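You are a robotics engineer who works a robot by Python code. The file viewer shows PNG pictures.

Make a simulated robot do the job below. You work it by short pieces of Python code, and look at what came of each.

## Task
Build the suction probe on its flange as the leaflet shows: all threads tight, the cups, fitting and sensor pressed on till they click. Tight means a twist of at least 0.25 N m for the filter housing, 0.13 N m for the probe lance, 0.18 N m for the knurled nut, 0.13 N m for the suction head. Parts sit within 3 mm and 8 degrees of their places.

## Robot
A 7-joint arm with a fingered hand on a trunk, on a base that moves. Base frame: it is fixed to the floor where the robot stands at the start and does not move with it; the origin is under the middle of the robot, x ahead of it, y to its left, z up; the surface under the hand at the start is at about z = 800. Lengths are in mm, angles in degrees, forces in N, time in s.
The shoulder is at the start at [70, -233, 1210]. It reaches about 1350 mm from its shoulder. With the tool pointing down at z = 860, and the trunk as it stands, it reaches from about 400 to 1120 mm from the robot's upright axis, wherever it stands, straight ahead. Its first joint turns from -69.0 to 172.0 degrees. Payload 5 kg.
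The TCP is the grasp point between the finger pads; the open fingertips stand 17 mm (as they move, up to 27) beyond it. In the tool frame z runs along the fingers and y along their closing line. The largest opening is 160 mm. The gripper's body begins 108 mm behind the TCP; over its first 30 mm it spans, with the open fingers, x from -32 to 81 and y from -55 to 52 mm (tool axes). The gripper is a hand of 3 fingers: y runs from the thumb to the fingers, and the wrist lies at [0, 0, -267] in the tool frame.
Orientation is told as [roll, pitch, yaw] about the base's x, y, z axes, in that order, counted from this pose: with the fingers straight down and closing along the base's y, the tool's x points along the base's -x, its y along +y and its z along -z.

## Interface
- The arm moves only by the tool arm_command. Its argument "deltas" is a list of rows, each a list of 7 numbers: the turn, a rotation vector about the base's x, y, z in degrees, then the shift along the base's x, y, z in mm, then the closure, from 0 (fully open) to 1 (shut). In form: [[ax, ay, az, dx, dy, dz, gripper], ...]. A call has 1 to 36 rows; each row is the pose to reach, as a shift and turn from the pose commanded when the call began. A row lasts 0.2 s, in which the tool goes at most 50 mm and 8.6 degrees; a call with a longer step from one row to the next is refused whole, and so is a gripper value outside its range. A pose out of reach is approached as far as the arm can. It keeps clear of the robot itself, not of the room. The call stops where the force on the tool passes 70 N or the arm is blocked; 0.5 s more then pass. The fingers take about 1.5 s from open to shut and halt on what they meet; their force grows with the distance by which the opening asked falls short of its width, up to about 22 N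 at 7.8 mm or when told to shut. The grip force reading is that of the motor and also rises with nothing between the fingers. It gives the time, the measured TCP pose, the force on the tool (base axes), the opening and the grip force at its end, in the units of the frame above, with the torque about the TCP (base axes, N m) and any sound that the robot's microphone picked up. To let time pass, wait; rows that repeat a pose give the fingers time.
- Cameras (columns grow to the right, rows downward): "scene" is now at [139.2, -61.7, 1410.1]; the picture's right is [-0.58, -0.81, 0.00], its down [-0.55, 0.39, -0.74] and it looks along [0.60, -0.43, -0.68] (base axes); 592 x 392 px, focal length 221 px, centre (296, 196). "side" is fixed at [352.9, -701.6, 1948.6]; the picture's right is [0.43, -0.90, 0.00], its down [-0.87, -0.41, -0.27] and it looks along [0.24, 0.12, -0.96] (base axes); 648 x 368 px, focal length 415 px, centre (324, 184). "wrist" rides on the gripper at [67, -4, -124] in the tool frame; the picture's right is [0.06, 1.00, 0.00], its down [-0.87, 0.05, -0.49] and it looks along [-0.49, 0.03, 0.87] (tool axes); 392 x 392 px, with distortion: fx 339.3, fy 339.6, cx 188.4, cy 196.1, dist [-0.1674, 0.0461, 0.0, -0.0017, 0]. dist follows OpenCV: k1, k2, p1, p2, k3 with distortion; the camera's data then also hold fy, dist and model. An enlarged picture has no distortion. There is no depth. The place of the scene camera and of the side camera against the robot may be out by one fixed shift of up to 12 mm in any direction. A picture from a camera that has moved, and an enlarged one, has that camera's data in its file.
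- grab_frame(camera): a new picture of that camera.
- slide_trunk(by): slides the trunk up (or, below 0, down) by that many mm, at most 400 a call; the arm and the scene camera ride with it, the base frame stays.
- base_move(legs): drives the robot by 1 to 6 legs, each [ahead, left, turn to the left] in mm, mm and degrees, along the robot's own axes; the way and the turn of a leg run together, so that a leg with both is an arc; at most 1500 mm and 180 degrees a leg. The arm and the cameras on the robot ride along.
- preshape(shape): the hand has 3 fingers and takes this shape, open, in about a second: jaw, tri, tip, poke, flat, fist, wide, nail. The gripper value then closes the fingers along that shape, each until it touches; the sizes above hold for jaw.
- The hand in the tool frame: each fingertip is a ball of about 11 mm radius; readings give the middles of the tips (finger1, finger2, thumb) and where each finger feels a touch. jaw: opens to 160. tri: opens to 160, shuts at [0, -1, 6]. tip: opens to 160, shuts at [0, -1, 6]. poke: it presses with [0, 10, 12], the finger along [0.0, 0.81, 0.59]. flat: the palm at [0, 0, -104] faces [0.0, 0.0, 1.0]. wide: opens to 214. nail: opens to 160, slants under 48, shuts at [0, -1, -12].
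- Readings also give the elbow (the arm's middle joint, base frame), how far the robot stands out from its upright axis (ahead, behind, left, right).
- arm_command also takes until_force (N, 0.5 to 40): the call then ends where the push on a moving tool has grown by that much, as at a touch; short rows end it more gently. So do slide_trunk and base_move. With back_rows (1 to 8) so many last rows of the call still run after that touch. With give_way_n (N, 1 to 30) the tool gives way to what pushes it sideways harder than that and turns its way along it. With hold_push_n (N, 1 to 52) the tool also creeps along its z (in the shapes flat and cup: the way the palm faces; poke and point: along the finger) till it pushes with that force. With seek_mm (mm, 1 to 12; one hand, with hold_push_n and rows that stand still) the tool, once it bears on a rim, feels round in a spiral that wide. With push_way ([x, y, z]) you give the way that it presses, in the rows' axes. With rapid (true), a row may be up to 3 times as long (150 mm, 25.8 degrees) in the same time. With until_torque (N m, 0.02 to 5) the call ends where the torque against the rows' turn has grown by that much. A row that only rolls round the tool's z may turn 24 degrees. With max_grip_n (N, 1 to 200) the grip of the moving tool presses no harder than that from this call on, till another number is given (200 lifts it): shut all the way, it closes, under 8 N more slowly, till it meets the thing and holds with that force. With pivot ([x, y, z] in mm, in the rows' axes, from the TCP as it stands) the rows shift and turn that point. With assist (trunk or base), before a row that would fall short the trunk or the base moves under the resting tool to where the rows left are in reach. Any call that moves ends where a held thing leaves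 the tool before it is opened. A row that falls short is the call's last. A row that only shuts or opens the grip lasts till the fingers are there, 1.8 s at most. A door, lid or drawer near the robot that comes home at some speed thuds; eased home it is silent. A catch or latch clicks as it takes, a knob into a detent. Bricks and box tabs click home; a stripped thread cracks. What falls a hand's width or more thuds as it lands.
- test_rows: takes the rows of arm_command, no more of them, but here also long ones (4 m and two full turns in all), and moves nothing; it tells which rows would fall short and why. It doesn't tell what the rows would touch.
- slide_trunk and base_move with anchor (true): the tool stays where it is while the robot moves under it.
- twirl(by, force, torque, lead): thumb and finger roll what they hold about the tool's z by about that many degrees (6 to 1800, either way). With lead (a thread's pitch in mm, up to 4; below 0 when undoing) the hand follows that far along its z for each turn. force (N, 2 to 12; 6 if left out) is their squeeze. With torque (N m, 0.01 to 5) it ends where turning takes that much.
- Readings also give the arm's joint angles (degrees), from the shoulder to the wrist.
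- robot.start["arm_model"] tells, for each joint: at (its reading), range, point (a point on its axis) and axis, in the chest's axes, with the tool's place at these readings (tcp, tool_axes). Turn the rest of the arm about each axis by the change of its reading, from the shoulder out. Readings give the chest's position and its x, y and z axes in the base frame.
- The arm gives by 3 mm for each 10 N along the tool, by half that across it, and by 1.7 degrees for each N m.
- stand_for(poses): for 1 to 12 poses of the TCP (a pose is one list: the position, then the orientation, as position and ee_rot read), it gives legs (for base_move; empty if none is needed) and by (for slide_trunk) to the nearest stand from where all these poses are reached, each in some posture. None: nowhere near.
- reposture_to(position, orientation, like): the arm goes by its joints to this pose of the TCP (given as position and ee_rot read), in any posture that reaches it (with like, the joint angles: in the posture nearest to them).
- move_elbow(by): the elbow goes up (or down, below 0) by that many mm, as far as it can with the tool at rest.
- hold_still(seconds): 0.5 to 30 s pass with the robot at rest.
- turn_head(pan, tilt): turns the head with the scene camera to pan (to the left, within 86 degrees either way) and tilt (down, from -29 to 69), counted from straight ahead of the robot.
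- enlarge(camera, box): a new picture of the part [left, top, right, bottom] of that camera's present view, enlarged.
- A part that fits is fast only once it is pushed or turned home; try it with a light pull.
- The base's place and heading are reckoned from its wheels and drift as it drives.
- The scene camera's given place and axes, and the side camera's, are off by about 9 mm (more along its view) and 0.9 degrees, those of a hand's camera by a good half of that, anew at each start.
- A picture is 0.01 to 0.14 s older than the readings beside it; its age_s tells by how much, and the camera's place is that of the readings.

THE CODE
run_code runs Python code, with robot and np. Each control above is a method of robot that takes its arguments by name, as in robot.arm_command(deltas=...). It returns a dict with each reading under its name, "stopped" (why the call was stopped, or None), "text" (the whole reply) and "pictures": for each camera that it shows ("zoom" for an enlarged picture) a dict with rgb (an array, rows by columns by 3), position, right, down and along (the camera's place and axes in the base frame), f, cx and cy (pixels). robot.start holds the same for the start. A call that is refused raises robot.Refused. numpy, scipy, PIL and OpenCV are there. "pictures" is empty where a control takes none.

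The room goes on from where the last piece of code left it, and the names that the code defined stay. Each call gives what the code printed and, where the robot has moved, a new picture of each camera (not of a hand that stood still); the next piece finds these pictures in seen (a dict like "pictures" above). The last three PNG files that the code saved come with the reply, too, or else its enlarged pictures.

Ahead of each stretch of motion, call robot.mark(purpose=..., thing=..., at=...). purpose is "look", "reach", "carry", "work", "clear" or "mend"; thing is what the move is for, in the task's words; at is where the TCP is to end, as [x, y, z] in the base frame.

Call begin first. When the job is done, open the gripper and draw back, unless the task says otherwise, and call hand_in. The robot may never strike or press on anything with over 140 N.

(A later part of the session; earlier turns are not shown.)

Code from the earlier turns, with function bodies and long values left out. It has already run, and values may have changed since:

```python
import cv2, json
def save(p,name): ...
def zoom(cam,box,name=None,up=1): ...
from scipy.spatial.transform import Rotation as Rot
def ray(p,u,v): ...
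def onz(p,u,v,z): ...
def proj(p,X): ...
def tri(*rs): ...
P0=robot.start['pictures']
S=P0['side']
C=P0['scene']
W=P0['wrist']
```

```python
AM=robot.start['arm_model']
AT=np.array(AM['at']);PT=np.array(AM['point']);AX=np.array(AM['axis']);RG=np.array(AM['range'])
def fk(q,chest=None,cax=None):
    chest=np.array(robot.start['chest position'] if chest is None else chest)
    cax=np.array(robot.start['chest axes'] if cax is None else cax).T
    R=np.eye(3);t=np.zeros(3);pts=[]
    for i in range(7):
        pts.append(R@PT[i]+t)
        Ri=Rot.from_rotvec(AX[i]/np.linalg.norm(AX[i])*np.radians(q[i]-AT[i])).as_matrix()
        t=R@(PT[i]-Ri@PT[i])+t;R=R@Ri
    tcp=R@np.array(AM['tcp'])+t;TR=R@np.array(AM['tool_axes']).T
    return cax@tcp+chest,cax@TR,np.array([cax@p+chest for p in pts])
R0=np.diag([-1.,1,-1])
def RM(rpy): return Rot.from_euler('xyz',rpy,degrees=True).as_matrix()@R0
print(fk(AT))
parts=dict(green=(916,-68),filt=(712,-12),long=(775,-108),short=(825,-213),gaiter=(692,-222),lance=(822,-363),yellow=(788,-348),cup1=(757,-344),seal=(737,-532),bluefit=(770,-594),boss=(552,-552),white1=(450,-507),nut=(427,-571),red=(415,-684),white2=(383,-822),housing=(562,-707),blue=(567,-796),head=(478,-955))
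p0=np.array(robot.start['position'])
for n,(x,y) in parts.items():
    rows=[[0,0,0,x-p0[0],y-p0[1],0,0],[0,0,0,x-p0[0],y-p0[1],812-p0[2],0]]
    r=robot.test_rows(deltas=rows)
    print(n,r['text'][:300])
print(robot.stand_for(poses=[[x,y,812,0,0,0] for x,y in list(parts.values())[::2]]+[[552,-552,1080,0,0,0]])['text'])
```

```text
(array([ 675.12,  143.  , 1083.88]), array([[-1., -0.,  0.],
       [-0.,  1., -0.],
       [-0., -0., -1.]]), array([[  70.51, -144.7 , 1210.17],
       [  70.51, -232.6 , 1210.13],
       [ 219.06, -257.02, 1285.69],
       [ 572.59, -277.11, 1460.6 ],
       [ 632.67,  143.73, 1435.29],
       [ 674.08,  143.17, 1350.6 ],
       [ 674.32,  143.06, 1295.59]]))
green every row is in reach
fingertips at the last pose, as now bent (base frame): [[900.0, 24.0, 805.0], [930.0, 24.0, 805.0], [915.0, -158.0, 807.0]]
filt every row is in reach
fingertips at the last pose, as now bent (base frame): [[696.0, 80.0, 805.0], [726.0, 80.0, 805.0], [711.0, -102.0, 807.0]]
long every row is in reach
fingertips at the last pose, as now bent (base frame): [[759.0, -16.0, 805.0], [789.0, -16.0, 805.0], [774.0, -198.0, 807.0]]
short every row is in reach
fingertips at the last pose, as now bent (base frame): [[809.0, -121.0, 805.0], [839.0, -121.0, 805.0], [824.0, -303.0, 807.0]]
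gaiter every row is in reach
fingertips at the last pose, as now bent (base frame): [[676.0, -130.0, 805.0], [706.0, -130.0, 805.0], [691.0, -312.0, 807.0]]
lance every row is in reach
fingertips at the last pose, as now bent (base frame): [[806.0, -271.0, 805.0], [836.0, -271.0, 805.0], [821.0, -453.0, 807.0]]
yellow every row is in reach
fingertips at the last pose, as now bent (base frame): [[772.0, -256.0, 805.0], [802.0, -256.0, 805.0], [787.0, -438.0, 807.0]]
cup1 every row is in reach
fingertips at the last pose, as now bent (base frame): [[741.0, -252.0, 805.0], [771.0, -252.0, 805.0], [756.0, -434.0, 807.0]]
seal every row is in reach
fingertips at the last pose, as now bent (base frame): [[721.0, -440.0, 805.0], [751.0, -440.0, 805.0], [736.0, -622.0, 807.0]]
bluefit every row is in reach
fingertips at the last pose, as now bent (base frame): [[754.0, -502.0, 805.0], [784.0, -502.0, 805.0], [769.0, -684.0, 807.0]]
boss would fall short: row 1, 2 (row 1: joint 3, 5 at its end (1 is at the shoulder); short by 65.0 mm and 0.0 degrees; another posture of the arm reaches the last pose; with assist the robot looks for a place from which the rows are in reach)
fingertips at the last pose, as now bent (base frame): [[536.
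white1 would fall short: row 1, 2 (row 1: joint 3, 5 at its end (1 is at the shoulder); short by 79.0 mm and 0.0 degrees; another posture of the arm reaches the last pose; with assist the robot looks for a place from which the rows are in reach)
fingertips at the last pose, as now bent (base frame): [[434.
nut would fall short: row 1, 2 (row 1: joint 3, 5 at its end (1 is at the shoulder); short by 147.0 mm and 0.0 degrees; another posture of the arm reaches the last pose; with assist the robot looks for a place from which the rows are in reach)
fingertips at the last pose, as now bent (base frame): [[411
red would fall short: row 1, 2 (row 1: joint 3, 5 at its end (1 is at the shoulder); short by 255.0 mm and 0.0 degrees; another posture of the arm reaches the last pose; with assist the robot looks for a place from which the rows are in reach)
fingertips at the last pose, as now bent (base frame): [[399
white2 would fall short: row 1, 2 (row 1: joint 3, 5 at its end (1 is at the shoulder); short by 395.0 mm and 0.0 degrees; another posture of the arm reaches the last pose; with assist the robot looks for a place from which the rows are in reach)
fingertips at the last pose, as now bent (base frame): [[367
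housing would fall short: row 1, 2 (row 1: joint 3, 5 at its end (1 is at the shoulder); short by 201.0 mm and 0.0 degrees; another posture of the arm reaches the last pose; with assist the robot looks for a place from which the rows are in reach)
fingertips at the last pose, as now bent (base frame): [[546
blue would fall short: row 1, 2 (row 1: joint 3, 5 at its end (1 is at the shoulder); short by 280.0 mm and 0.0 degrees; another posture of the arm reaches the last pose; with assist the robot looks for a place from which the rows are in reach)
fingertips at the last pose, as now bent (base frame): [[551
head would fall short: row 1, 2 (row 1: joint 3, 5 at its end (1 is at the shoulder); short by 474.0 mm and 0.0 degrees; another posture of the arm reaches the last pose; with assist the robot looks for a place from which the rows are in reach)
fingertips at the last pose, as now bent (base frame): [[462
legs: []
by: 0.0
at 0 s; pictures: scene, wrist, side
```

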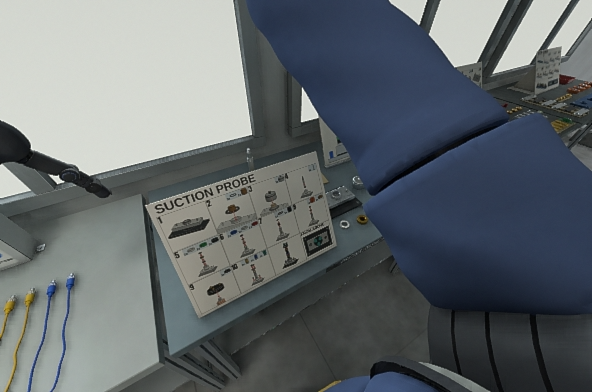

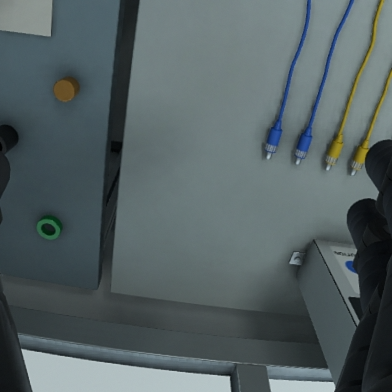

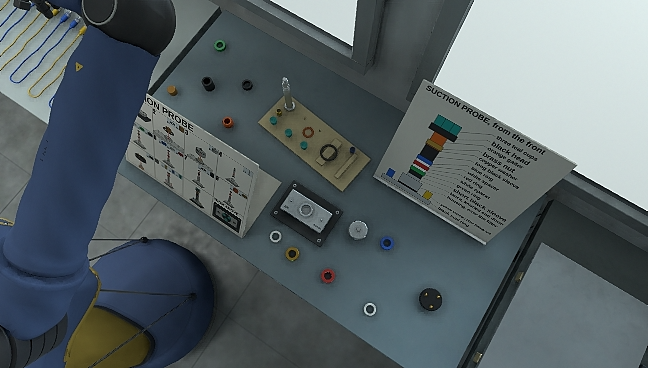

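```python
from scipy.optimize import least_squares
CH0=np.array(robot.start['chest position'])
def ik(p,R,q0,chest=None,cax=None,wq=0.02):
    def f(q):
        t,TR,_=fk(q,chest,cax)
        return np.r_[t-p,Rot.from_matrix(TR@R.T).as_rotvec()*300,(q-q0)*wq]
    s=least_squares(f,np.clip(q0,RG[:,0]+.1,RG[:,1]-.1),bounds=(RG[:,0],RG[:,1]))
    return s.x,np.linalg.norm(s.fun[:6])
rng=np.random.default_rng(0)
for n,z in (('boss',900),('filt',812),('head',812)):
    x,y=parts[n];sol=[]
    for k in range(25):
        q0=rng.uniform(RG[:,0],RG[:,1]);q,e=ik(np.array([x,y,z]),RM([0,0,0]),q0)
        if e<1: sol.append(np.r_[q,fk(q)[2][3]])
    print(n);print(np.round(np.array(sorted(sol,key=lambda s:s[0]))))
```

```text
boss
[[ -25.  112.   15.  121.  -70.   11.   41.  196. -749. 1397.]
 [ -23.  142.  -13.  123.  -29.   19.   49.  277. -588. 1595.]
 [ -22.  135.   -9.  123.  -38.   18.   47.  252. -632. 1563.]
 [ -21.  127.   -2.  122.  -50.   16.   45.  226. -683. 1511.]
 [ 100.  -14.   94.  120.   84.    7.   74.  617. -132. 1300.]
 [ 109.  -13.  104.  121.   72.   11.   72.  599. -144. 1381.]
 [ 131.   -2.  130.  123.   38.   18.   66.  508. -246. 1564.]
 [ 138.   77. -139.  120.  -84.    7.   39.  190. -775. 1299.]
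 [ 144.   75. -147.  121.  -81.    8.   39.  190. -771. 1322.]
 [ 145.   14.  147.  123.    9.   20.   59.  406. -384. 1636.]]
filt
[[  91.   23.  -96.  103.  -84.   -0.   80.  601. -421. 1217.]
 [  91.   23.  -96.  103.  -84.   -0.   80.  601. -421. 1217.]
 [  91.   23.  -96.  103.  -84.   -0.   80.  601. -421. 1217.]
 [  91.   23.  -96.  103.  -84.   -0.   80.  601. -421. 1217.]
 [  96.   23. -103.  104.  -78.    3.   81.  601. -415. 1256.]
 [  97.   23. -104.  104.  -78.    3.   81.  601. -414. 1262.]
 [ 122.    7. -142.  108.  -37.   18.   94.  562. -277. 1481.]]
head
[[ -66.  147.  -65.   82.   53.   25.   61.  488. -570. 1379.]
 [ -54.  142.  -56.   85.   34.   32.   50.  428. -603. 1439.]
 [ -13.  110.  -25.   82.  -53.   25.   -2.  144. -764. 1379.]
 [  -7.  106.  -23.   81.  -62.   20.   -6.  122. -777. 1343.]
 [  54.   93.  -62.   76.  -83.    3.  -16.   86. -795. 1221.]
 [  67.   93.  -74.   76.  -84.    2.  -16.   85. -795. 1215.]
 [  68.   93.  -74.   76.  -84.    2.  -16.   85. -795. 1215.]
 [  91.   29.   96.   76.   84.    3.   75.  544. -536. 1216.]
 [  91.   29.   96.   76.   84.    3.   75.  544. -536. 1216.]
 [  91.   29.   96.   76.   84.    3.   75.  544. -536. 1216.]
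 [ 101.   30.  104.   79.   72.   13.   70.  532. -545. 1287.]
 [ 117.   35.  118.   83.   48.   27.   58.  473. -578. 1398.]
 [ 131.   41.  128.   86.   23.   34.   43.  392. -621. 1460.]
 [ 143.   48.  137.   86.   -2.   36.   28.  309. -667. 1477.]]
at 0 s; pictures: none, as the robot has not moved
```

```python
AXn=AX/np.linalg.norm(AX,axis=1)[:,None]
def fkv(Q):
    N=len(Q);R=np.tile(np.eye(3),(N,1,1));t=np.zeros((N,3));pts=[];axs=[]
    for i in range(7):
        pts.append(R@PT[i]+t);axs.append(R@AXn[i])
        Ri=Rot.from_rotvec(np.radians(Q[:,i]-AT[i])[:,None]*AXn[i]).as_matrix()
        t=np.einsum('nij,nj->ni',R,PT[i]-Ri@PT[i])+t;R=R@Ri
    return R@np.array(AM['tcp'])+t,R@np.array(AM['tool_axes']).T,np.stack(pts,1),np.stack(axs,1)
def ikv(P,Q0,fix=2,it=40):
    Q=Q0.copy();free=[i for i in range(6) if i!=fix]
    for _ in range(it):
        t,R,pts,axs=fkv(Q);z=R[:,:,2]
        e=np.c_[P-t,-z[:,:2]*300]
        J=np.concatenate([np.cross(axs,t[:,None]-pts),np.cross(axs,z[:,None])[:,:,:2]*300],2).transpose(0,2,1)[:,:,free]*np.pi/180
        d=np.linalg.solve(J.transpose(0,2,1)@J+0.05*np.eye(5),np.einsum('nij,ni->nj',J,e)[...,None])[...,0]
        d*=np.minimum(1,12/np.maximum(np.abs(d).max(1),1e-9))[:,None]
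        Q[:,free]+=d
    t,R,pts,axs=fkv(Q)
    err=np.linalg.norm(np.c_[P-t,R[:,:2,2]*300],axis=1)+(R[:,2,2]>0)*1e3
    return Q,err,pts
xs=np.arange(300,1101,50);ys=np.arange(-700,701,50)
def margmap(z):
    G=np.array([[x,y,z] for x in xs for y in ys],float);best=np.full(len(G),-99.);bq=np.zeros((len(G),7))
    for q3 in np.arange(-145,-40,8.):
        Q0=np.tile(np.array([100,25,q3,100,-60,10,0.]),(len(G),1))
        Q,err,pts=ikv(G,Q0)
        m=np.minimum(Q-RG[:,0],RG[:,1]-Q)[:,:6].min(1);m[err>1]=-99
        u=m>best;best[u]=m[u];bq[u]=Q[u]
    return best.reshape(len(xs),len(ys)),bq.reshape(len(xs),len(ys),7)
MM={}
np.set_printoptions(linewidth=220)
for z in (-600,-500,-400,-300,-200,-100):
    MM[z]=margmap(z)
for z in (-550,-400,-150):
    m=margmap(z)[0]
    print('z rel chest',z);print('     ',' '.join('%4d'%y for y in ys))
    for x,row in zip(xs,m): print('%5d'%x,' '.join('%4d'%v if v>-20 else '   .' for v in row))
print(onz(S,215,300,100),onz(S,215,300,300),onz(S,150,238,200),onz(S,190,350,200))
```

```text
.    .    .
  350   27   22   17   13    9    6    3    1    0    0    0    0    2    4    7   10   14   14   11    9    4    2   -1   -5   -8  -13  -19    .    .
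  400   30   25   21   17   14   10    8    6    4    4    4    5    6    8   11   14   18   17   13   11    7    4    0   -4   -7  -13  -19    .    .
  450   22   19   18   18   18   15   12   11    9    9    9   10   11   13   16   19   22   20   14   14    9    5    2   -2   -6  -12  -19    .    .
  500   18   18   18   18   18   19   18   16   15   14   14   15   16   18   20   22   23   22   16   15   10    6    3    0   -6  -12    .    .    .
  550   19   19   19   19   19   19   19   19   19   19   20   20   21   21   22   23   24   23   18   16   11    7    3    0   -6  -13    .    .    .
  600   19   19   20   20   20   20   20   20   20   20   21   21   22   22   23   24   24   24   19   16   12    8    3   -1   -7  -16    .    .    .
  650   20   20   20   20   20   20   21   21   21   21   22   22   22   23   23   24   24   24   19   17   12    8    2   -2  -10  -18    .    .    .
  700   21   21   21   21   21   21   21   21   22   22   22   22   23   23   24   24   24   24   19   16   11    7    1   -5  -14    .    .    .    .
  750   21   21   21   21   21   21   22   22   22   22   23   23   23   23   24   24   24   23   18   15   10    5   -1  -10    .    .    .    .    .
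  800   21   21   21   21   22   22   22   22   22   22   23   23   23   23   23   23   23   21   16   13    8    1   -6    .    .    .    .    .    .
  850   20   21   21   21   21   22   22   22   22   22   23   23   23   23   23   23   22   19   14   10    3   -4    .    .    .    .    .    .    .
  900   18   19   20   21   21   21   21   22   22   22   22   22   22   22   22   21   20   16   11    3   -4    .    .    .    .    .    .    .    .
  950    2   18   18   19   20   20   20   21   21   21   21   21   21   20   20   19   16   10    2    .    .    .    .    .    .    .    .    .    .
 1000    .    .    .   10   18   18   18   18   19   19   19   18   18   18   18   13    2    .    .    .    .    .    .    .    .    .    .    .    .
 1050    .    .    .    .    .    .    2   10   10   13   10   10    2    .    .    .    .    .    .    .    .    .    .    .    .    .    .    .    .
 1100    .    .    .    .    .    .    .    .    .    .    .    .    .    .    .    .    .    .    .    .    .    .    .    .    .    .    .    .    .
z rel chest -400
      -700 -650 -600 -550 -500 -450 -400 -350 -300 -250 -200 -150 -100  -50    0   50  100  150  200  250  300  350  400  450  500  550  600  650  700
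  300   17   11    6    1   -3   -7  -12  -14  -16  -16  -16  -14  -12   -9   -5   -1    2    7    9    5    2    0   -4   -8  -12  -17    .    .    .
  350   20   14   10    5    0   -3   -6   -9  -10  -11  -10   -9   -7   -5   -1    1    6   11   13    9    5    2   -1   -5  -10  -15    .    .    .
  400   23   18   14    7    0    1   -1   -3   -5   -5   -5   -4   -2    0    2    6   10   14   14   12    8    3    0   -3   -8  -13  -19    .    .
  450   12    8    3   -1    3    7    4    2    0    0    0    1    2    5    8   11   15   19   17   13   10    5    2   -2   -7  -12  -19    .    .
  500    1    0    2    4    7   10   10    8    6    6    6    7    8   10   13   16   20   21   19   14   12    7    2   -1   -6  -12  -19    .    .
  550    2    4    6    8   10   10   12   14   12   12   12   13   14   16   18   21   25   22   21   16   11    8    3    0   -6  -12    .    .    .
  600    7    8   10   10   10   12   14   16   18   18   18   18   20   22   24   26   26   24   20   17   12    9    4    0   -6  -14    .    .    .
  650   10   10   10   11   12   14   15   17   18   18   18   18   20   22   23   25   26   24   19   17   12    9    3   -1   -8  -18    .    .    .
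  700   10   11   12   13   14   15   17   18   18   18   18   18   20   21   23   24   25   24   19   17   12    7    2   -3  -12    .    .    .    .
  750   12   12   13   14   15   16   18   18   18   18   18   18   20   21   22   23   23   24   19   15   11    6    0   -7  -17    .    .    .    .
  800   13   14   14   15   16   17   18   18   18   18   18   18   19   20   21   21   22   22   18   13    9    4   -3  -13    .    .    .    .    .
  850   13   14   15   16   17   18   18   18   18   18   18   18   18   19   19   20   20   20   16   10    6   -1  -10    .    .    .    .    .    .
  900   12   14   15   16   17   18   18   18   18   18   18   18   18   18   18   18   18   17   12    7    0   -9    .    .    .    .    .    .    .
  950   10   11   13   15   16   17   18   18   18   18   18   18   18   18   18   18   17   12    6    0    .    .    .    .    .    .    .    .    .
 1000    .    .   10   11   13   14   16   17   17   18   18   18   18   18   18   16   11    2    .    .    .    .    .    .    .    .    .    .    .
 1050    .    .    .    .    .    2   10   10   12   13   13   12   11   10    2    .    .    .    .    .    .    .    .    .    .    .    .    .    .
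 1100    .    .    .    .    .    .    .    .    .    .    .    .    .    .    .    .    .    .    .    .    .    .    .    .    .    .    .    .    .
z rel chest -150
      -700 -650 -600 -550 -500 -450 -400 -350 -300 -250 -200 -150 -100  -50    0   50  100  150  200  250  300  350  400  450  500  550  600  650  700
  300    4  -13    .    .    .    .  -13  -16  -17  -17  -16  -15  -12  -10   -6   -2    1    7   12   15   10    6    2   -2   -6  -11  -16    .    .
  350  -18    .    .    .    .  -16   -7  -10  -11  -12  -11  -10   -8   -5   -2    1    5   10   15   17   12    8    3   -1   -6  -11  -16    .    .
  400    .    .    .    .    .  -10   -2   -4   -5   -6   -6   -5   -3   -1    1    5   10   14   19   18   13    9    4    0   -5  -10  -16    .    .
  450    .    .    .    .  -13   -5    2    1    0    0    0    0    1    4    7   10   14   18   23   19   15   10    5    0   -5  -10  -17    .    .
  500    .    .  -18  -13   -7    0    2    7    6    5    5    6    7   10   12   15   19   23   24   19   14   11    5    0   -5  -11  -18    .    .
  550  -17  -15  -11   -7   -2    2    4   10   10   11   11   12   14   15   18   21   24   28   23   20   15   10    6    0   -5  -12  -19    .    .
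  600  -11   -8   -5   -2    2    2    6   10   10   15   18   18   20   21   24   26   26   25   23   18   15   10    4    0   -6  -14    .    .    .
  650   -5   -3   -1    1    2    4    8   10   10   14   18   18   18   21   24   26   26   25   22   18   13    9    4   -2   -9  -16    .    .    .
  700   -1    0    2    2    2    6    9   10   10   14   17   18   18   19   21   24   26   25   20   17   12    7    2   -4  -12  -18    .    .    .
  750    1    2    2    2    4    7   10   10   10   13   16   18   18   18   19   20   22   23   19   14   10    5   -1   -9  -15    .    .    .    .
  800    2    2    2    3    5    8   10   10   10   12   15   18   18   18   18   18   18   19   17   12    7    1   -6  -12    .    .    .    .    .
  850    2    2    2    4    6    8   10   10   10   11   13   16   18   18   18   18   18   18   13    9    3   -4  -10    .    .    .    .    .    .
  900    0    2    2    3    5    8   10   10   10   10   11   13   15   16   17   18   18   15   10    3   -2    .    .    .    .    .    .    .    .
  950    .    .    2    2    3    5    8   10   10   10   10   10   10   11   11   11   10    9    2    .    .    .    .    .    .    .    .    .    .
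 1000    .    .    .    .    0    2    2    5    7    9   10   10   10   10   10    4    .    .    .    .    .    .    .    .    .    .    .    .    .
 1050    .    .    .    .    .    .    .    .    .    .    .    .    .    .    .    .    .    .    .    .    .    .    .    .    .    .    .    .    .
 1100    .    .    .    .    .    .    .    .    .    .    .    .    .    .    .    .    .    .    .    .    .    .    .    .    .    .    .    .    .
[ 154.7  -278.37  100.  ] [ 176.14 -324.16  300.  ] [267.9   70.71 200.  ] [ -42.07 -305.74  200.  ]
at 0 s; pictures: none, as the robot has not moved
```

```python
from scipy.interpolate import RegularGridInterpolator
zs=[-700,-600,-500,-400,-300,-200,-100];MM[-700]=margmap(-700)
F=RegularGridInterpolator((xs,ys,zs),np.stack([np.maximum(MM[z][0],-30) for z in zs],2),bounds_error=False,fill_value=-30)
Pp=[(x,y,810) for x,y in parts.values()]+[(552,-552,z) for z in (860,1000,1100)]+[(x,y,1100) for n,(x,y) in parts.items() if n in('green','filt','gaiter','lance','short')]+[(480,-650,1080),(480,-900,1000)]
Pp=np.array(Pp,float);res=[]
for bx in range(-150,51,25):
  for by in range(-500,1,50):
    for h in range(-35,11,5):
      for tz in range(0,301,50):
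        c,s=np.cos(np.radians(h)),np.sin(np.radians(h));d=Pp-[bx,by,0]
        L=np.c_[c*d[:,0]+s*d[:,1]-6,-s*d[:,0]+c*d[:,1],d[:,2]-1210-tz]
        m=F(L);res.append((m.min(),m.mean(),bx,by,h,tz))
res.sort(reverse=True)
for r_ in res[:25]: print(np.round(r_,1))
print([np.round(r_,1).tolist() for r_ in res if r_[3]<=-300][:10])
print([np.round(r_,1).tolist() for r_ in res if r_[3]<=-400][:10])
```

```text
[  7.4  18.   50.    0.  -25.  100. ]
[  7.   17.7  25.  -50.  -20.  100. ]
[  6.6  19.3  50.    0.  -25.  150. ]
[   6.6   18.    50.  -150.   -15.   150. ]
[  6.5  17.   50.    0.  -25.   50. ]
[  6.1  19.1  25.  -50.  -20.  150. ]
[   5.9   20.1   50.  -200.   -10.   250. ]
[  5.8  20.8  50.    0.  -25.  200. ]
[   5.8   19.6   50.  -150.   -15.   200. ]
[   5.7   18.6   50.  -200.   -10.   200. ]
[   5.6   17.2   50.  -100.   -20.   100. ]
[  5.3  16.5  25.  -50.  -20.   50. ]
[   5.1   20.9   50.  -250.    -5.   300. ]
[  4.8  20.6  25.  -50.  -20.  200. ]
[   4.7   18.6   50.  -100.   -20.   150. ]
[   4.6   21.6   50.  -200.   -10.   300. ]
[   4.4   16.2   50.  -100.   -20.    50. ]
[   4.3   18.7  -25.  -300.     5.   200. ]
[  4.2  21.6  50.    0.  -25.  250. ]
[   4.2   20.8   50.  -150.   -15.   250. ]
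[   4.1   16.7   25.  -150.   -15.   100. ]
[   4.1   19.    25.  -200.   -10.   200. ]
[  4.   17.7  25.    0.  -25.  100. ]
[   3.7   17.3   25.  -200.   -10.   150. ]
[   3.7   20.    50.  -100.   -20.   200. ]
[[4.3, 18.7, -25.0, -300.0, 5.0, 200.0], [3.3, 16.9, -25.0, -300.0, 5.0, 150.0], [1.8, 21.5, 25.0, -300.0, 5.0, 300.0], [1.2, 18.5, 0.0, -300.0, 5.0, 200.0], [0.9, 20.3, 50.0, -300.0, 0.0, 300.0], [0.6, 14.8, 0.0, -300.0, 5.0, 100.0], [0.4, 19.8, 0.0, -300.0, 5.0, 250.0], [0.4, 16.6, 0.0, -300.0, 5.0, 150.0], [0.2, 17.1, 25.0, -300.0, 0.0, 200.0], [-0.0, 17.8, 50.0, -300.0, -5.0, 250.0]]
[[-4.9, 13.3, 25.0, -400.0, 5.0, 150.0], [-5.6, 15.0, 25.0, -400.0, 5.0, 200.0], [-6.1, 11.6, 25.0, -400.0, 5.0, 100.0], [-6.6, 11.9, 50.0, -400.0, 0.0, 150.0], [-7.5, 10.3, 50.0, -400.0, 0.0, 100.0], [-8.4, 13.6, 50.0, -400.0, 0.0, 200.0], [-11.3, 9.1, 50.0, -400.0, 0.0, 50.0], [-12.3, 9.9, 25.0, -450.0, 5.0, 100.0], [-12.7, 12.2, -25.0, -400.0, 10.0, 100.0], [-13.0, 10.3, 25.0, -400.0, 5.0, 50.0]]
at 0 s; pictures: none, as the robot has not moved
```

```python
LAST={'r':robot.start}
def show(r,keys=('stopped','time','position','ee_rot','wrist_force','ft_torque','grip_width','grasp_force','fingertips','joint angles','elbow')):
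    LAST['r']=r
    print(r['text'])
    return r
robot.mark(purpose='reach',thing='filter',at=[719,-170,1281])
r=show(robot.slide_trunk(by=200))
r=show(robot.base_move(legs=[[41,-187,-10]]))
```

```text
time: 3.0
position: [680.4, 140.1, 1279.3]
ee_rot: [0.2, 0.2, 0.0]
wrist_force: [-0.3, 0.2, 0.4]
ft_torque: [-0.02, -0.04, -0.01]
grip_width: 159.6
grasp_force: 0.2
shape: jaw
fingertips: [[14.6, 89.9, 7.0], [-15.4, 89.8, 6.9], [-0.5, -92.4, 4.6]]
joint angles: [117.0, 8.4, -96.8, 97.8, -83.6, 25.9, 89.3]
elbow: [573.3, -277.1, 1659.0]
trunk travel left (down, up): [-800.0, 140.0]
robot x, y, heading: [0.6, 0.2, -0.3]
stands out: [732.0, 280.0, 280.0, 348.0]
chest position: [6.9, -2.3, 1409.1]
chest axes: [[1.0, 0.0, -0.0049], [0.0, 1.0, 0.0016], [0.0049, -0.0016, 1.0]]
head pan, tilt: [-35.8, 42.3]
time: 4.8
position: [718.7, -169.4, 1281.1]
ee_rot: [0.1, 0.0, -10.0]
wrist_force: [1.3, 1.1, 0.5]
ft_torque: [-0.01, -0.02, -0.02]
grip_width: 159.7
grasp_force: 0.0
shape: jaw
fingertips: [[15.4, 90.4, 6.1], [-15.3, 90.0, 6.4], [-0.5, -92.4, 4.6]]
joint angles: [117.0, 8.1, -96.7, 97.6, -83.6, 26.0, 89.4]
elbow: [542.7, -561.8, 1662.6]
trunk travel left (down, up): [-800.0, 140.0]
robot x, y, heading: [25.2, -189.5, -10.0]
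stands out: [730.0, 280.0, 280.0, 342.0]
chest position: [31.2, -193.1, 1410.2]
chest axes: [[0.9845, -0.1752, -0.0043], [0.1752, 0.9845, -0.0001], [0.0043, -0.0007, 1.0]]
head pan, tilt: [-35.8, 42.3]
at 5 s; pictures: scene, wrist, side
```

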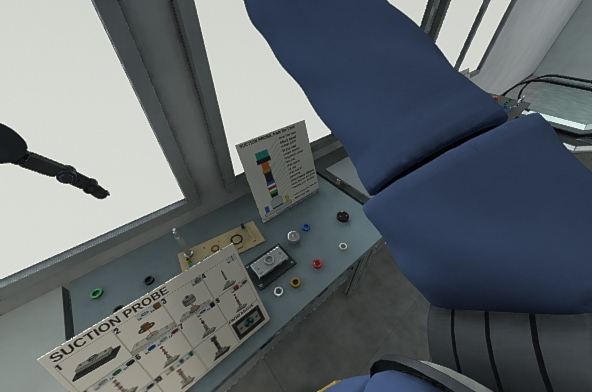

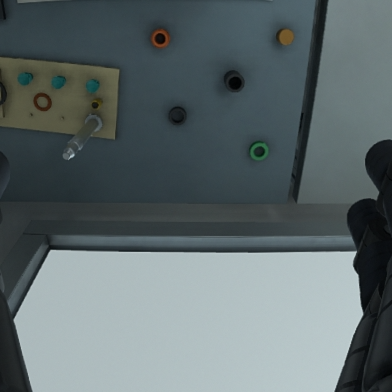

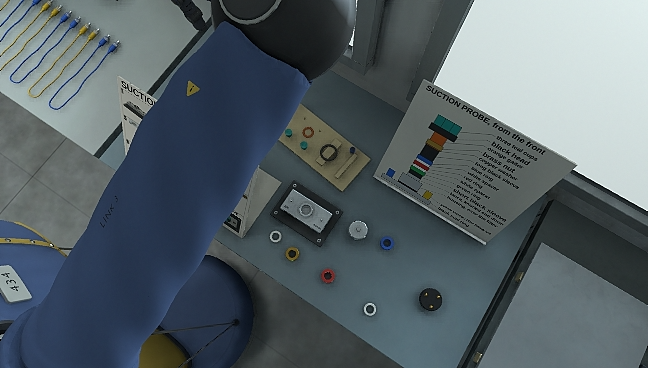

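```python
STORE={}
P1=seen
def Z(cam,box,key,name=None,up=1):
    p=zoom(cam,box,name,up);STORE[key]=p;p['_state']=LAST['r'];return p
def zc(cam,X,half,key,name=None,up=1,base=None):
    p=(base or robot.grab_frame(camera=cam)['pictures'][cam]);u,v=proj(p,X)[0]
    H,Wd=p['rgb'].shape[:2];hw=half*Wd/H
    u=np.clip(u,hw,Wd-hw);v=np.clip(v,half,H-half)
    return Z(cam,[float(u-hw),float(v-half),float(u+hw),float(v+half)],key,name,up)
Z('scene',[235,228,335,300],'sc_fl','a.png',2)
Z('wrist',[0,40,140,180],'w1_tray','b.png',2.5)
Z('wrist',[140,15,300,175],'w1_left','c.png',2.5)
for k in ('sc_fl','w1_tray'): print({a:b for a,b in STORE[k].items() if a not in('rgb','_state')})
print(P1['wrist']['position'],P1['wrist']['along'].tolist())
```

```text
{'position': array([ 152.3, -274.6, 1609.9]), 'right': array([-0.72, -0.7 ,  0.  ]), 'down': array([-0.47,  0.48, -0.74]), 'along': array([ 0.51, -0.53, -0.68]), 'f': 1203.0, 'cx': 355.9, 'cy': -174.2, 'age_s': 0.119}
{'position': array([ 652.4, -160.6, 1405.4]), 'right': array([0.11, 0.99, 0.  ]), 'down': array([ 0.87, -0.1 ,  0.49]), 'along': array([ 0.49, -0.05, -0.87]), 'f': 849.2, 'cx': 513.5, 'cy': 429.0, 'age_s': 0.1}
[ 652.4 -160.6 1405.4] [0.4874, -0.0539, -0.8715]
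at 5 s; pictures: a.png, b.png, c.png
```

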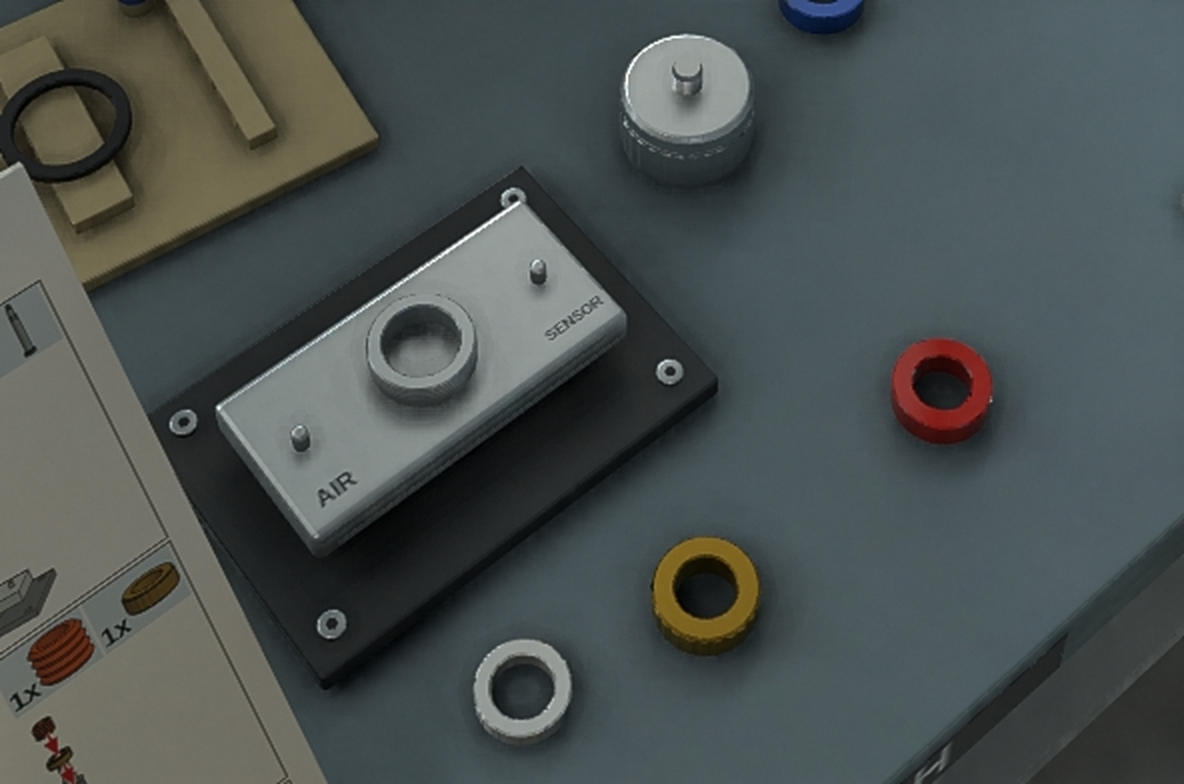

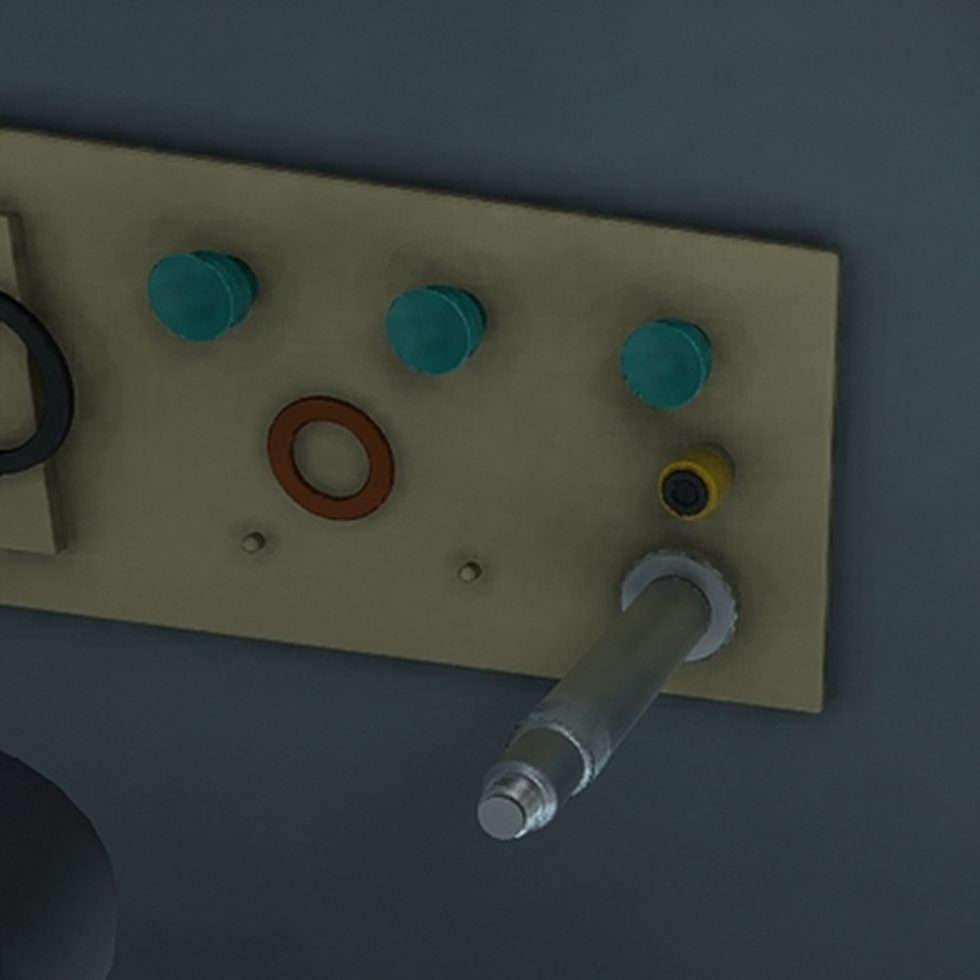

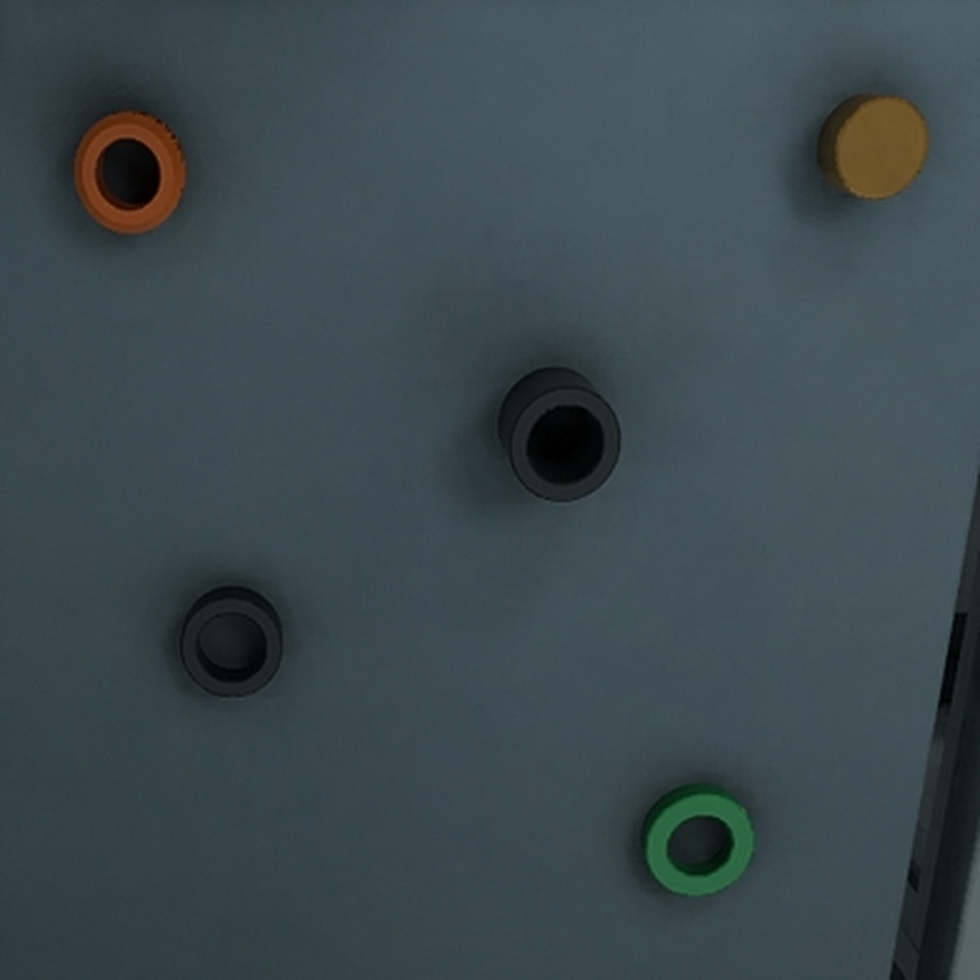

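```python
def fakezoom(p,box):
    H,Wd=p['rgb'].shape[:2];s=min(Wd/(box[2]-box[0]),H/(box[3]-box[1]))
    q={k:v for k,v in p.items() if k!='rgb'};q['f']=p['f']*s
    q['cx']=Wd/2+(p['cx']-(box[0]+box[2])/2)*s;q['cy']=H/2+(p['cy']-(box[1]+box[3])/2)*s
    return q
OBS=[]
def add(cam,p,up,d,sig=1.0):
    for n,(u,v) in d.items(): OBS.append((cam,p,n,u/up,v/up,sig))
add('side',fakezoom(S,[150,30,300,140]),2,dict(green=(613,100),filt=(289,397),long=(525,338),short=(795,362),gaiter=(663,610),lance=(1046,329),yellow=(1008,539),cup1=(971,601),cup2=(1073,682),washer=(1204,684)))
add('side',fakezoom(S,[255,72,335,140]),2,dict(lance=(535,75),yellow=(472,417),cup1=(413,517),cup2=(576,651),washer=(790,652),pin1=(753,499),pin2=(918,631),short=(128,129)))
add('side',fakezoom(S,[290,115,380,195]),2,dict(cup1=(80,45),cup2=(219,158),cup3=(362,273),washer=(401,158),seal=(591,344),bluefit=(811,311)))
add('side',fakezoom(S,[255,175,375,270]),2,dict(boss=(579,268),air=(462,196),sens=(698,347),s1=(491,80),s2=(345,290),s3=(821,290),s4=(678,508),white1=(343,476),nut=(472,609),stud=(985,418),housing=(983,424),blue=(1207,527)))
add('side',fakezoom(S,[300,210,460,330]),2,dict(red=(329,404),white2=(587,609),head=(963,548),blue=(692,202)))
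add('scene',STORE['sc_fl'],2,dict(boss=(421,340),air=(299,431),sens=(538,266),s1=(183,421),s3=(513,198),s2=(331,623),s4=(670,371),white1=(522,685),nut=(706,587),red=(942,382),stud=(686,69),housing=(688,85),seal=(64,122)))
add('wrist',STORE['w1_tray'],2.5,dict(cup3=(191,297),cup2=(429,331),cup1=(663,365),washer=(330,458),yellow=(685,492),lance=(502,816),pin2=(251,543),pin1=(468,573)))
add('wrist',STORE['w1_left'],2.5,dict(gaiter=(128,174),filt=(882,147),long=(565,444),short=(231,646),green=(699,845)))
Z('scene',[75,215,275,335],'sc_left','a.png',2)
Z('scene',[280,190,380,270],'sc_right','b.png',2)
print('leafA TL',tri(ray(S,118,77),ray(P1['scene'],38,358),ray(C,146,205)))
print('leafA TR',tri(ray(S,259,164),ray(P1['scene'],235,244),ray(C,316,151)))
print('leafB TL',tri(ray(S,425,80),ray(P1['scene'],235,146)))
print('leafB TR',tri(ray(S,577,165),ray(P1['scene'],304,121)))
```

```text
leafA TL (array([ 617.29,    2.8 , 1047.29]), [22.42, 15.67, 12.43])
leafA TR (array([ 557.28, -436.57, 1064.41]), [6.76, 10.71, 8.62])
leafB TL (array([ 877.13, -689.86, 1144.63]), [18.02, 18.02])
leafB TR (array([  817.92, -1037.96,  1161.89]), [15.47, 15.47])
at 5 s; pictures: a.png, b.png
```

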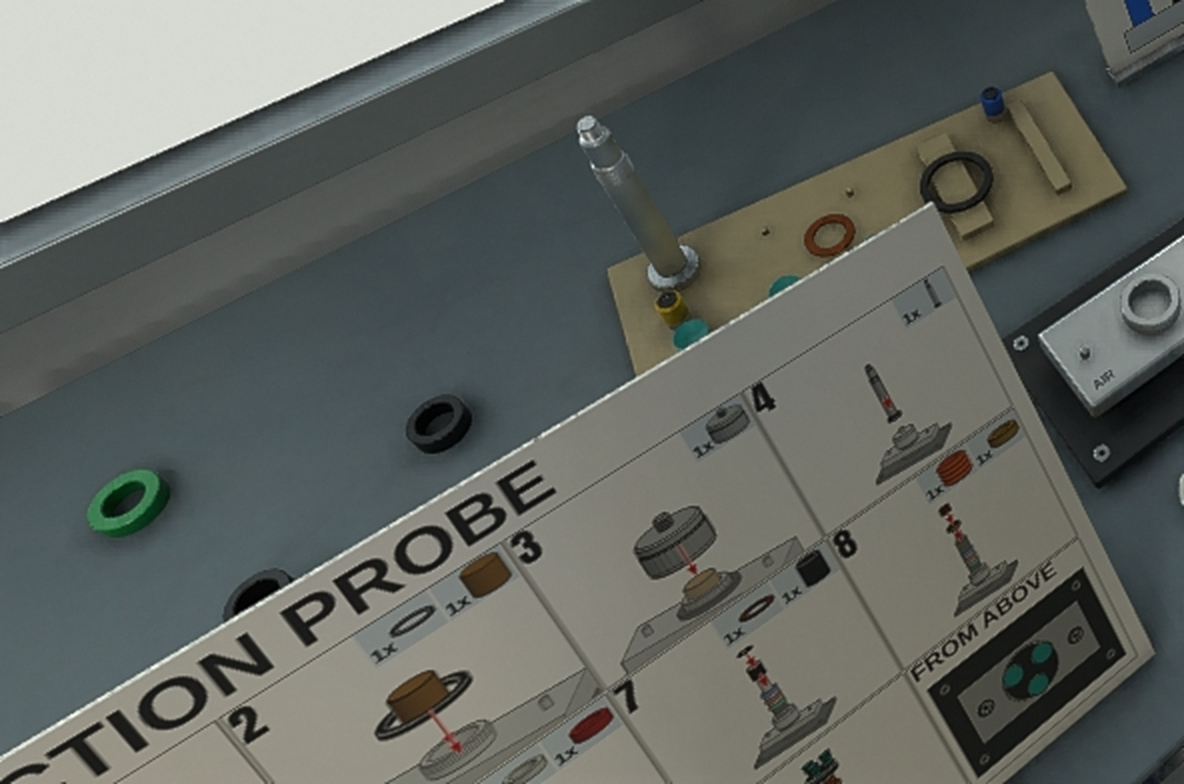

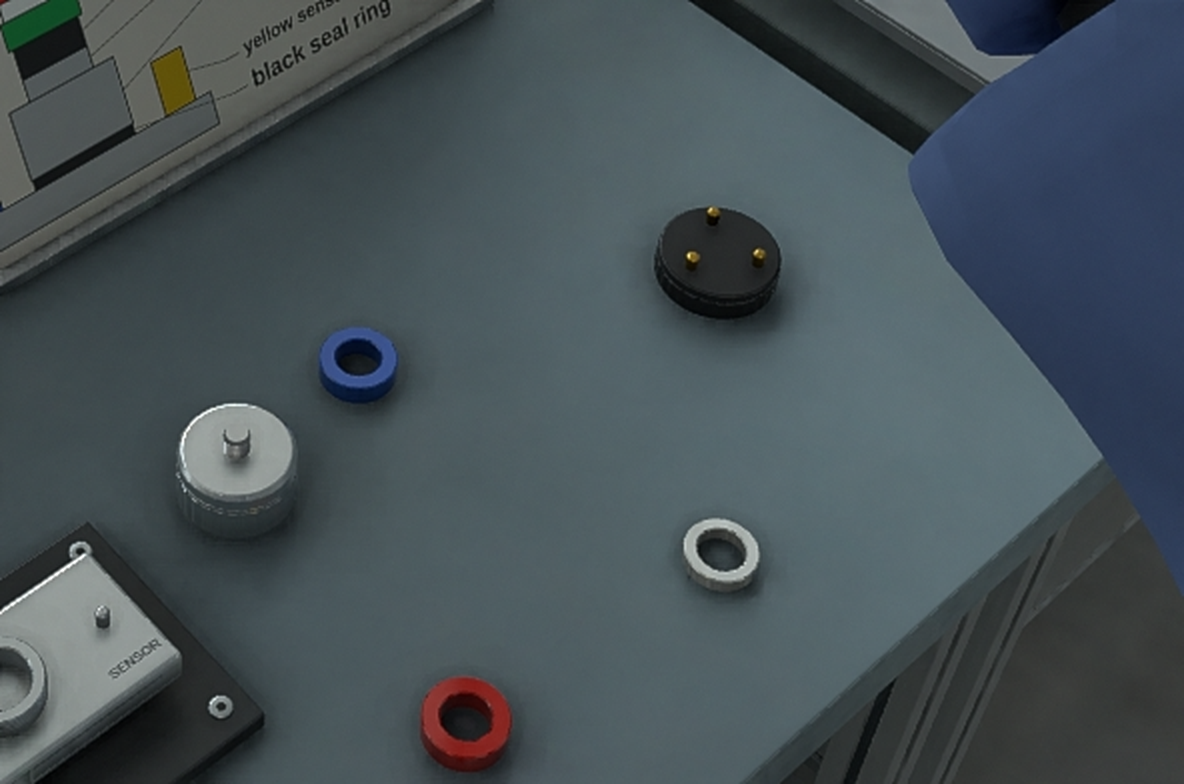

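```python
add('scene',STORE['sc_left'],2,dict(green=(127,499),short=(436,418),lance=(586,123),yellow=(667,299),washer=(829,234),seal=(956,180),bluefit=(991,95),pin1=(765,229),pin2=(849,190),boss=(1149,299),leafTR=(933,203)))
add('scene',STORE['sc_right'],2,dict(head=(718,252),blue=(358,358),white2=(721,550),red=(466,717),housing=(237,451),stud=(236,436)))
add('side',S,1,dict(leafTR=(259,164),leafTL=(118,77),leafBTL=(425,80),leafBTR=(577,165)))
add('scene',P1['scene'],1,dict(leafTL=(38,358),leafBTL=(235,146),leafBTR=(304,121)))
add('wrist',W,1,dict(green=(49,227.5),filt=(65,90)),2)
CAL={c:np.zeros(6) for c in ('side','scene','wrist')}
def corr(cam,p,c=None):
    c=CAL[cam] if c is None else c
    A=np.array([p['right'],p['down'],p['along']],float).T
    U,_,Vt=np.linalg.svd(A);A=U@Vt
    q=dict(p);q['position']=np.array(p['position'])+A@c[:3]
    B=A@Rot.from_rotvec(np.radians(c[3:])).as_matrix()
    q['right'],q['down'],q['along']=B.T
    return q
LM={}
EXTRA=[]
def bundle(verbose=True,cams=('side','scene','wrist')):
    names=sorted({o[2] for o in OBS})
    X0=[]
    for n in names:
        rs=[ray(corr(o[0],o[1]),o[3],o[4]) for o in OBS if o[2]==n]
        X0.append(LM[n] if n in LM else tri(*rs)[0])
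    x0=np.r_[np.concatenate([CAL[c] for c in cams]),np.ravel(X0)];nc=6*len(cams)
    groups={}
    for o in OBS: groups.setdefault((o[0],id(o[1])),[]).append(o)
    def f(x):
        cal={c:x[6*i:6*i+6] for i,c in enumerate(cams)};X=dict(zip(names,x[nc:].reshape(-1,3)));r=[]
        for (cam,_),os_ in groups.items():
            uv=proj(corr(cam,os_[0][1],cal[cam]),[X[o[2]] for o in os_])
            r+=list(((uv-np.array([[o[3],o[4]] for o in os_]))/np.array([o[5] for o in os_])[:,None]).ravel())
        for c in cams:
            k=0.55 if c=='wrist' else 1.3
            r+=list(cal[c]/(k*np.array([5,5,7,.55,.55,.55])))
        for e in EXTRA: r+=list(np.atleast_1d(e(X,cal)))
        return np.array(r)
    s=least_squares(f,x0,loss='soft_l1',f_scale=2.)
    for i,c in enumerate(cams): CAL[c]=s.x[6*i:6*i+6]
    cov=np.linalg.pinv(s.jac.T@s.jac);sd=np.sqrt(np.diag(cov))
    for i,n in enumerate(names):
        LM[n]=s.x[nc+3*i:nc+3*i+3]
        if verbose: print('%-8s'%n,LM[n],'+-',np.round(sd[nc+3*i:nc+3*i+3],1))
    for i,c in enumerate(cams): print(c,CAL[c],'+-',sd[6*i:6*i+6])
    print('rms',np.sqrt(np.mean(s.fun**2)),'max',np.abs(s.fun).max())
    return s
EXTRA+= [lambda X,c:[(X['s1'][2]-X[k][2])/.3 for k in('s2','s3','s4')]+[(X['white1'][2]-X['white2'][2])/.3,(X['red'][2]-X['green'][2])/.3,(X['red'][2]-X['blue'][2])/.3,(X['cup1'][2]-X['cup3'][2])/.3,(X['cup1'][2]-X['cup2'][2])/.3,(X['air'][2]-X['sens'][2])/.3]]
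s=bundle()
```

```text
air      [ 547.99 -498.    837.19] +- [4.1 3.8 5.1]
blue     [ 564.01 -788.3   802.55] +- [4.9 5.2 5.2]
bluefit  [ 765.5  -586.    825.71] +- [4.8 4.4 6.1]
boss     [ 542.19 -548.24  840.88] +- [4.2 3.9 5.2]
cup1     [ 744.73 -335.17  825.15] +- [4.2 3.6 5.2]
cup2     [ 729.6  -393.77  825.16] +- [4.2 3.7 5.2]
cup3     [ 714.59 -452.77  825.16] +- [4.3 3.9 5.2]
filt     [701.    -0.93 811.1 ] +- [4.1 3.5 5.1]
gaiter   [ 684.25 -209.54  813.19] +- [4.1 3.4 5.5]
green    [906.55 -51.5  802.54] +- [4.8 3.9 5.1]
head     [ 477.82 -954.68  807.45] +- [5.4 6.2 5.9]
housing  [ 558.09 -700.51  823.83] +- [4.6 4.7 5.3]
lance    [ 813.   -352.23  967.03] +- [4.  3.5 4.6]
leafBTL  [ 870.95 -692.25 1133.6 ] +- [6.5 5.  7.5]
leafBTR  [  826.58 -1053.57  1133.43] +- [7.3 7.7 8.8]
leafTL   [ 597.54  -15.9  1060.47] +- [5.1 4.9 7.2]
leafTR   [ 549.36 -435.48 1057.48] +- [4.2 3.5 5.5]
long     [766.8  -94.13 831.97] +- [4.3 3.6 5.8]
nut      [ 420.95 -565.09  802.67] +- [4.5 4.  5.5]
pin1     [ 798.45 -411.42  805.01] +- [4.5 3.9 5.5]
pin2     [ 783.29 -470.38  804.89] +- [4.6 4.  5.5]
red      [ 410.98 -679.89  802.55] +- [4.7 4.5 5.2]
s1       [ 598.08 -481.24  803.88] +- [4.3 3.8 5.2]
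s2       [ 503.31 -469.72  803.86] +- [4.2 3.7 5.2]
s3       [ 580.58 -626.44  803.9 ] +- [4.5 4.4 5.2]
s4       [ 485.66 -614.92  803.87] +- [4.5 4.2 5.2]
seal     [ 729.39 -526.36  812.58] +- [4.5 4.1 5.5]
sens     [ 535.83 -598.54  837.19] +- [4.3 4.1 5.1]
short    [ 821.83 -198.57  805.62] +- [4.5 3.6 5.5]
stud     [ 558.53 -700.21  834.14] +- [4.6 4.7 5.3]
washer   [ 762.88 -440.95  802.94] +- [4.5 3.9 5.4]
white1   [ 443.29 -500.49  798.66] +- [4.3 3.8 5.4]
white2   [ 382.32 -819.34  798.66] +- [5.2 5.3 5.4]
yellow   [ 777.45 -336.62  828.07] +- [4.3 3.6 5.2]
side [ -0.2    1.44 -11.86   0.06  -0.45  -0.81] +- [5.02 4.25 6.35 0.23 0.27 0.25]
scene [ 1.05  0.98 24.32 -0.71  0.83  0.57] +- [3.73 4.54 5.   0.3  0.27 0.18]
wrist [ 0.71 -0.04 -0.55  0.05 -0.02 -0.06] +- [2.63 2.56 3.62 0.26 0.25 0.21]
rms 0.36000524984940663 max 2.6722106252438667
at 5 s; pictures: none, as the robot has not moved
```

```python
from scipy.spatial.transform import Slerp
from scipy.ndimage import gaussian_filter1d
GRIP={'g':0.0}
def cur():
    r=LAST['r'];return np.array(r['position'],float),RM(r['ee_rot'])
def brief(r):
    LAST['r']=r
    skip=('trunk travel','robot x','stands out','chest','head pan','shape')
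    print(' | '.join(l for l in r['text'].split('\n') if not l.startswith(skip)))
    return r
def plan(wps,v=42.,acc=14.,rmax=7.5,round_mm=25.,g=None,gspan=(0,1)):
    """wps: list of (pos, rpy or None). Smooth rows from the measured pose."""
    p0,Rc=cur();Ps=[p0];Rs=[Rc]
    for p,o in wps:
        Ps.append(np.array(p,float));Rs.append(Rs[-1] if o is None else RM([0,0,o] if np.isscalar(o) else o))
    Ps=np.array(Ps);RV=[np.zeros(3)]
    for R in Rs[1:]: RV.append(np.degrees(Rot.from_matrix(R@Rc.T).as_rotvec()))
    X=np.c_[np.array(RV)*v/rmax,Ps-p0]
    seg=np.maximum(np.linalg.norm(np.diff(X[:,:3],axis=0),axis=1),np.linalg.norm(np.diff(X[:,3:],axis=0),axis=1))+1e-6
    s=np.r_[0,np.cumsum(seg)];n=int(max(s[-1],20))+1;ss=np.linspace(0,s[-1],n)
    D=np.stack([np.interp(ss,s,X[:,i]) for i in range(6)],1)
    if len(wps)>1 and round_mm>0:
        k=n-1;E=np.r_[2*D[0]-D[k:0:-1],D,2*D[-1]-D[-2::-1]]
        D=gaussian_filter1d(E,round_mm*(n-1)/s[-1],axis=0,mode='nearest')[k:k+n];D[0]=X[0];D[-1]=X[-1]
    d=np.maximum(np.linalg.norm(np.diff(D[:,:3],axis=0),axis=1),np.linalg.norm(np.diff(D[:,3:],axis=0),axis=1))+1e-9
    ss=np.r_[0,np.cumsum(d)];L=ss[-1];N=1
    while True:
        st=np.minimum(v,acc*np.minimum(np.arange(1,N+1),np.arange(N,0,-1)))
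        if st.sum()>=L: break
        N+=1
    t=np.cumsum(st)/st.sum()*L
    rows=np.stack([np.interp(t,ss,D[:,i]) for i in range(6)],1);rows[:,:3]*=rmax/v
    g1=GRIP['g'] if g is None else g
    fr=np.clip((np.arange(1,N+1)/N-gspan[0])/(gspan[1]-gspan[0]),0,1)
    return np.c_[rows,GRIP['g']+(g1-GRIP['g'])*fr]
def cmd(rows,**kw):
    rows=np.array(rows,float)
    r=robot.arm_command(deltas=np.round(rows,4).tolist(),**kw);GRIP['g']=float(rows[-1,6]);return brief(r)
def go(wps,kw={},test=True,**pk):
    rows=plan(wps,**pk)
    assert len(rows)<=36,len(rows)
    if test:
        t=robot.test_rows(deltas=np.round(rows,4).tolist())['text']
        if not t.startswith('every row'):
            print('NOT MOVED:',t);raise RuntimeError('short')
    return cmd(rows,**kw)
def shape(s):
    r=brief(robot.preshape(shape=s));GRIP['g']=0.;return r
def wz(key,X=None,half=60,name='a.png',up=2.5):
    p=robot.grab_frame(camera='wrist')['pictures']['wrist']
    if X is None: X=cur()[0]
    u,v=proj(corr('wrist',p),X)[0];u=np.clip(u,half,392-half);v=np.clip(v,half,392-half)
    return Z('wrist',[float(u-half),float(v-half),float(u+half),float(v+half)],key,name,up)
robot.mark(purpose='reach',thing='filter',at=[701,-1,900])
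shape('tri')
r=go([((720,-40,1130),-8),((703,-1,1000),-7),((701,-1,900),-7)],g=0.66)
wz('w2',LM['filt'],70)
```

```text
time: 5.7 | position: [718.0, -170.9, 1280.8] | ee_rot: [0.2, 0.0, -10.1] | wrist_force: [0.4, 0.9, 0.2] | ft_torque: [-0.01, 0.02, 0.0] | grip_width: 159.7 | grasp_force: 0.1 | fingertips: [[15.4, 90.4, 6.1], [-15.3, 90.0, 6.4], [-0.5, -92.4, 4.6]] | joint angles: [117.0, 8.3, -96.7, 97.7, -83.6, 25.9, 89.3] | elbow: [541.1, -562.7, 1663.7]
time: 9.3 | position: [699.3, -0.8, 901.4] | ee_rot: [-0.3, 0.1, -6.9] | wrist_force: [-0.1, 0.4, 0.3] | ft_torque: [0.04, 0.01, -0.03] | grip_width: 54.9 | grasp_force: 0.1 | fingertips: [[14.5, 38.2, 6.5], [-14.4, 38.3, 6.4], [-0.5, -38.9, 4.9]] | joint angles: [99.5, -14.2, -120.4, 86.7, -58.1, 10.8, 98.4] | elbow: [608.0, -359.9, 1477.8] | joints allow a turn about the tool's z of: [80.0, -280.0]
at 9 s; pictures: scene, wrist, side, a.png
```

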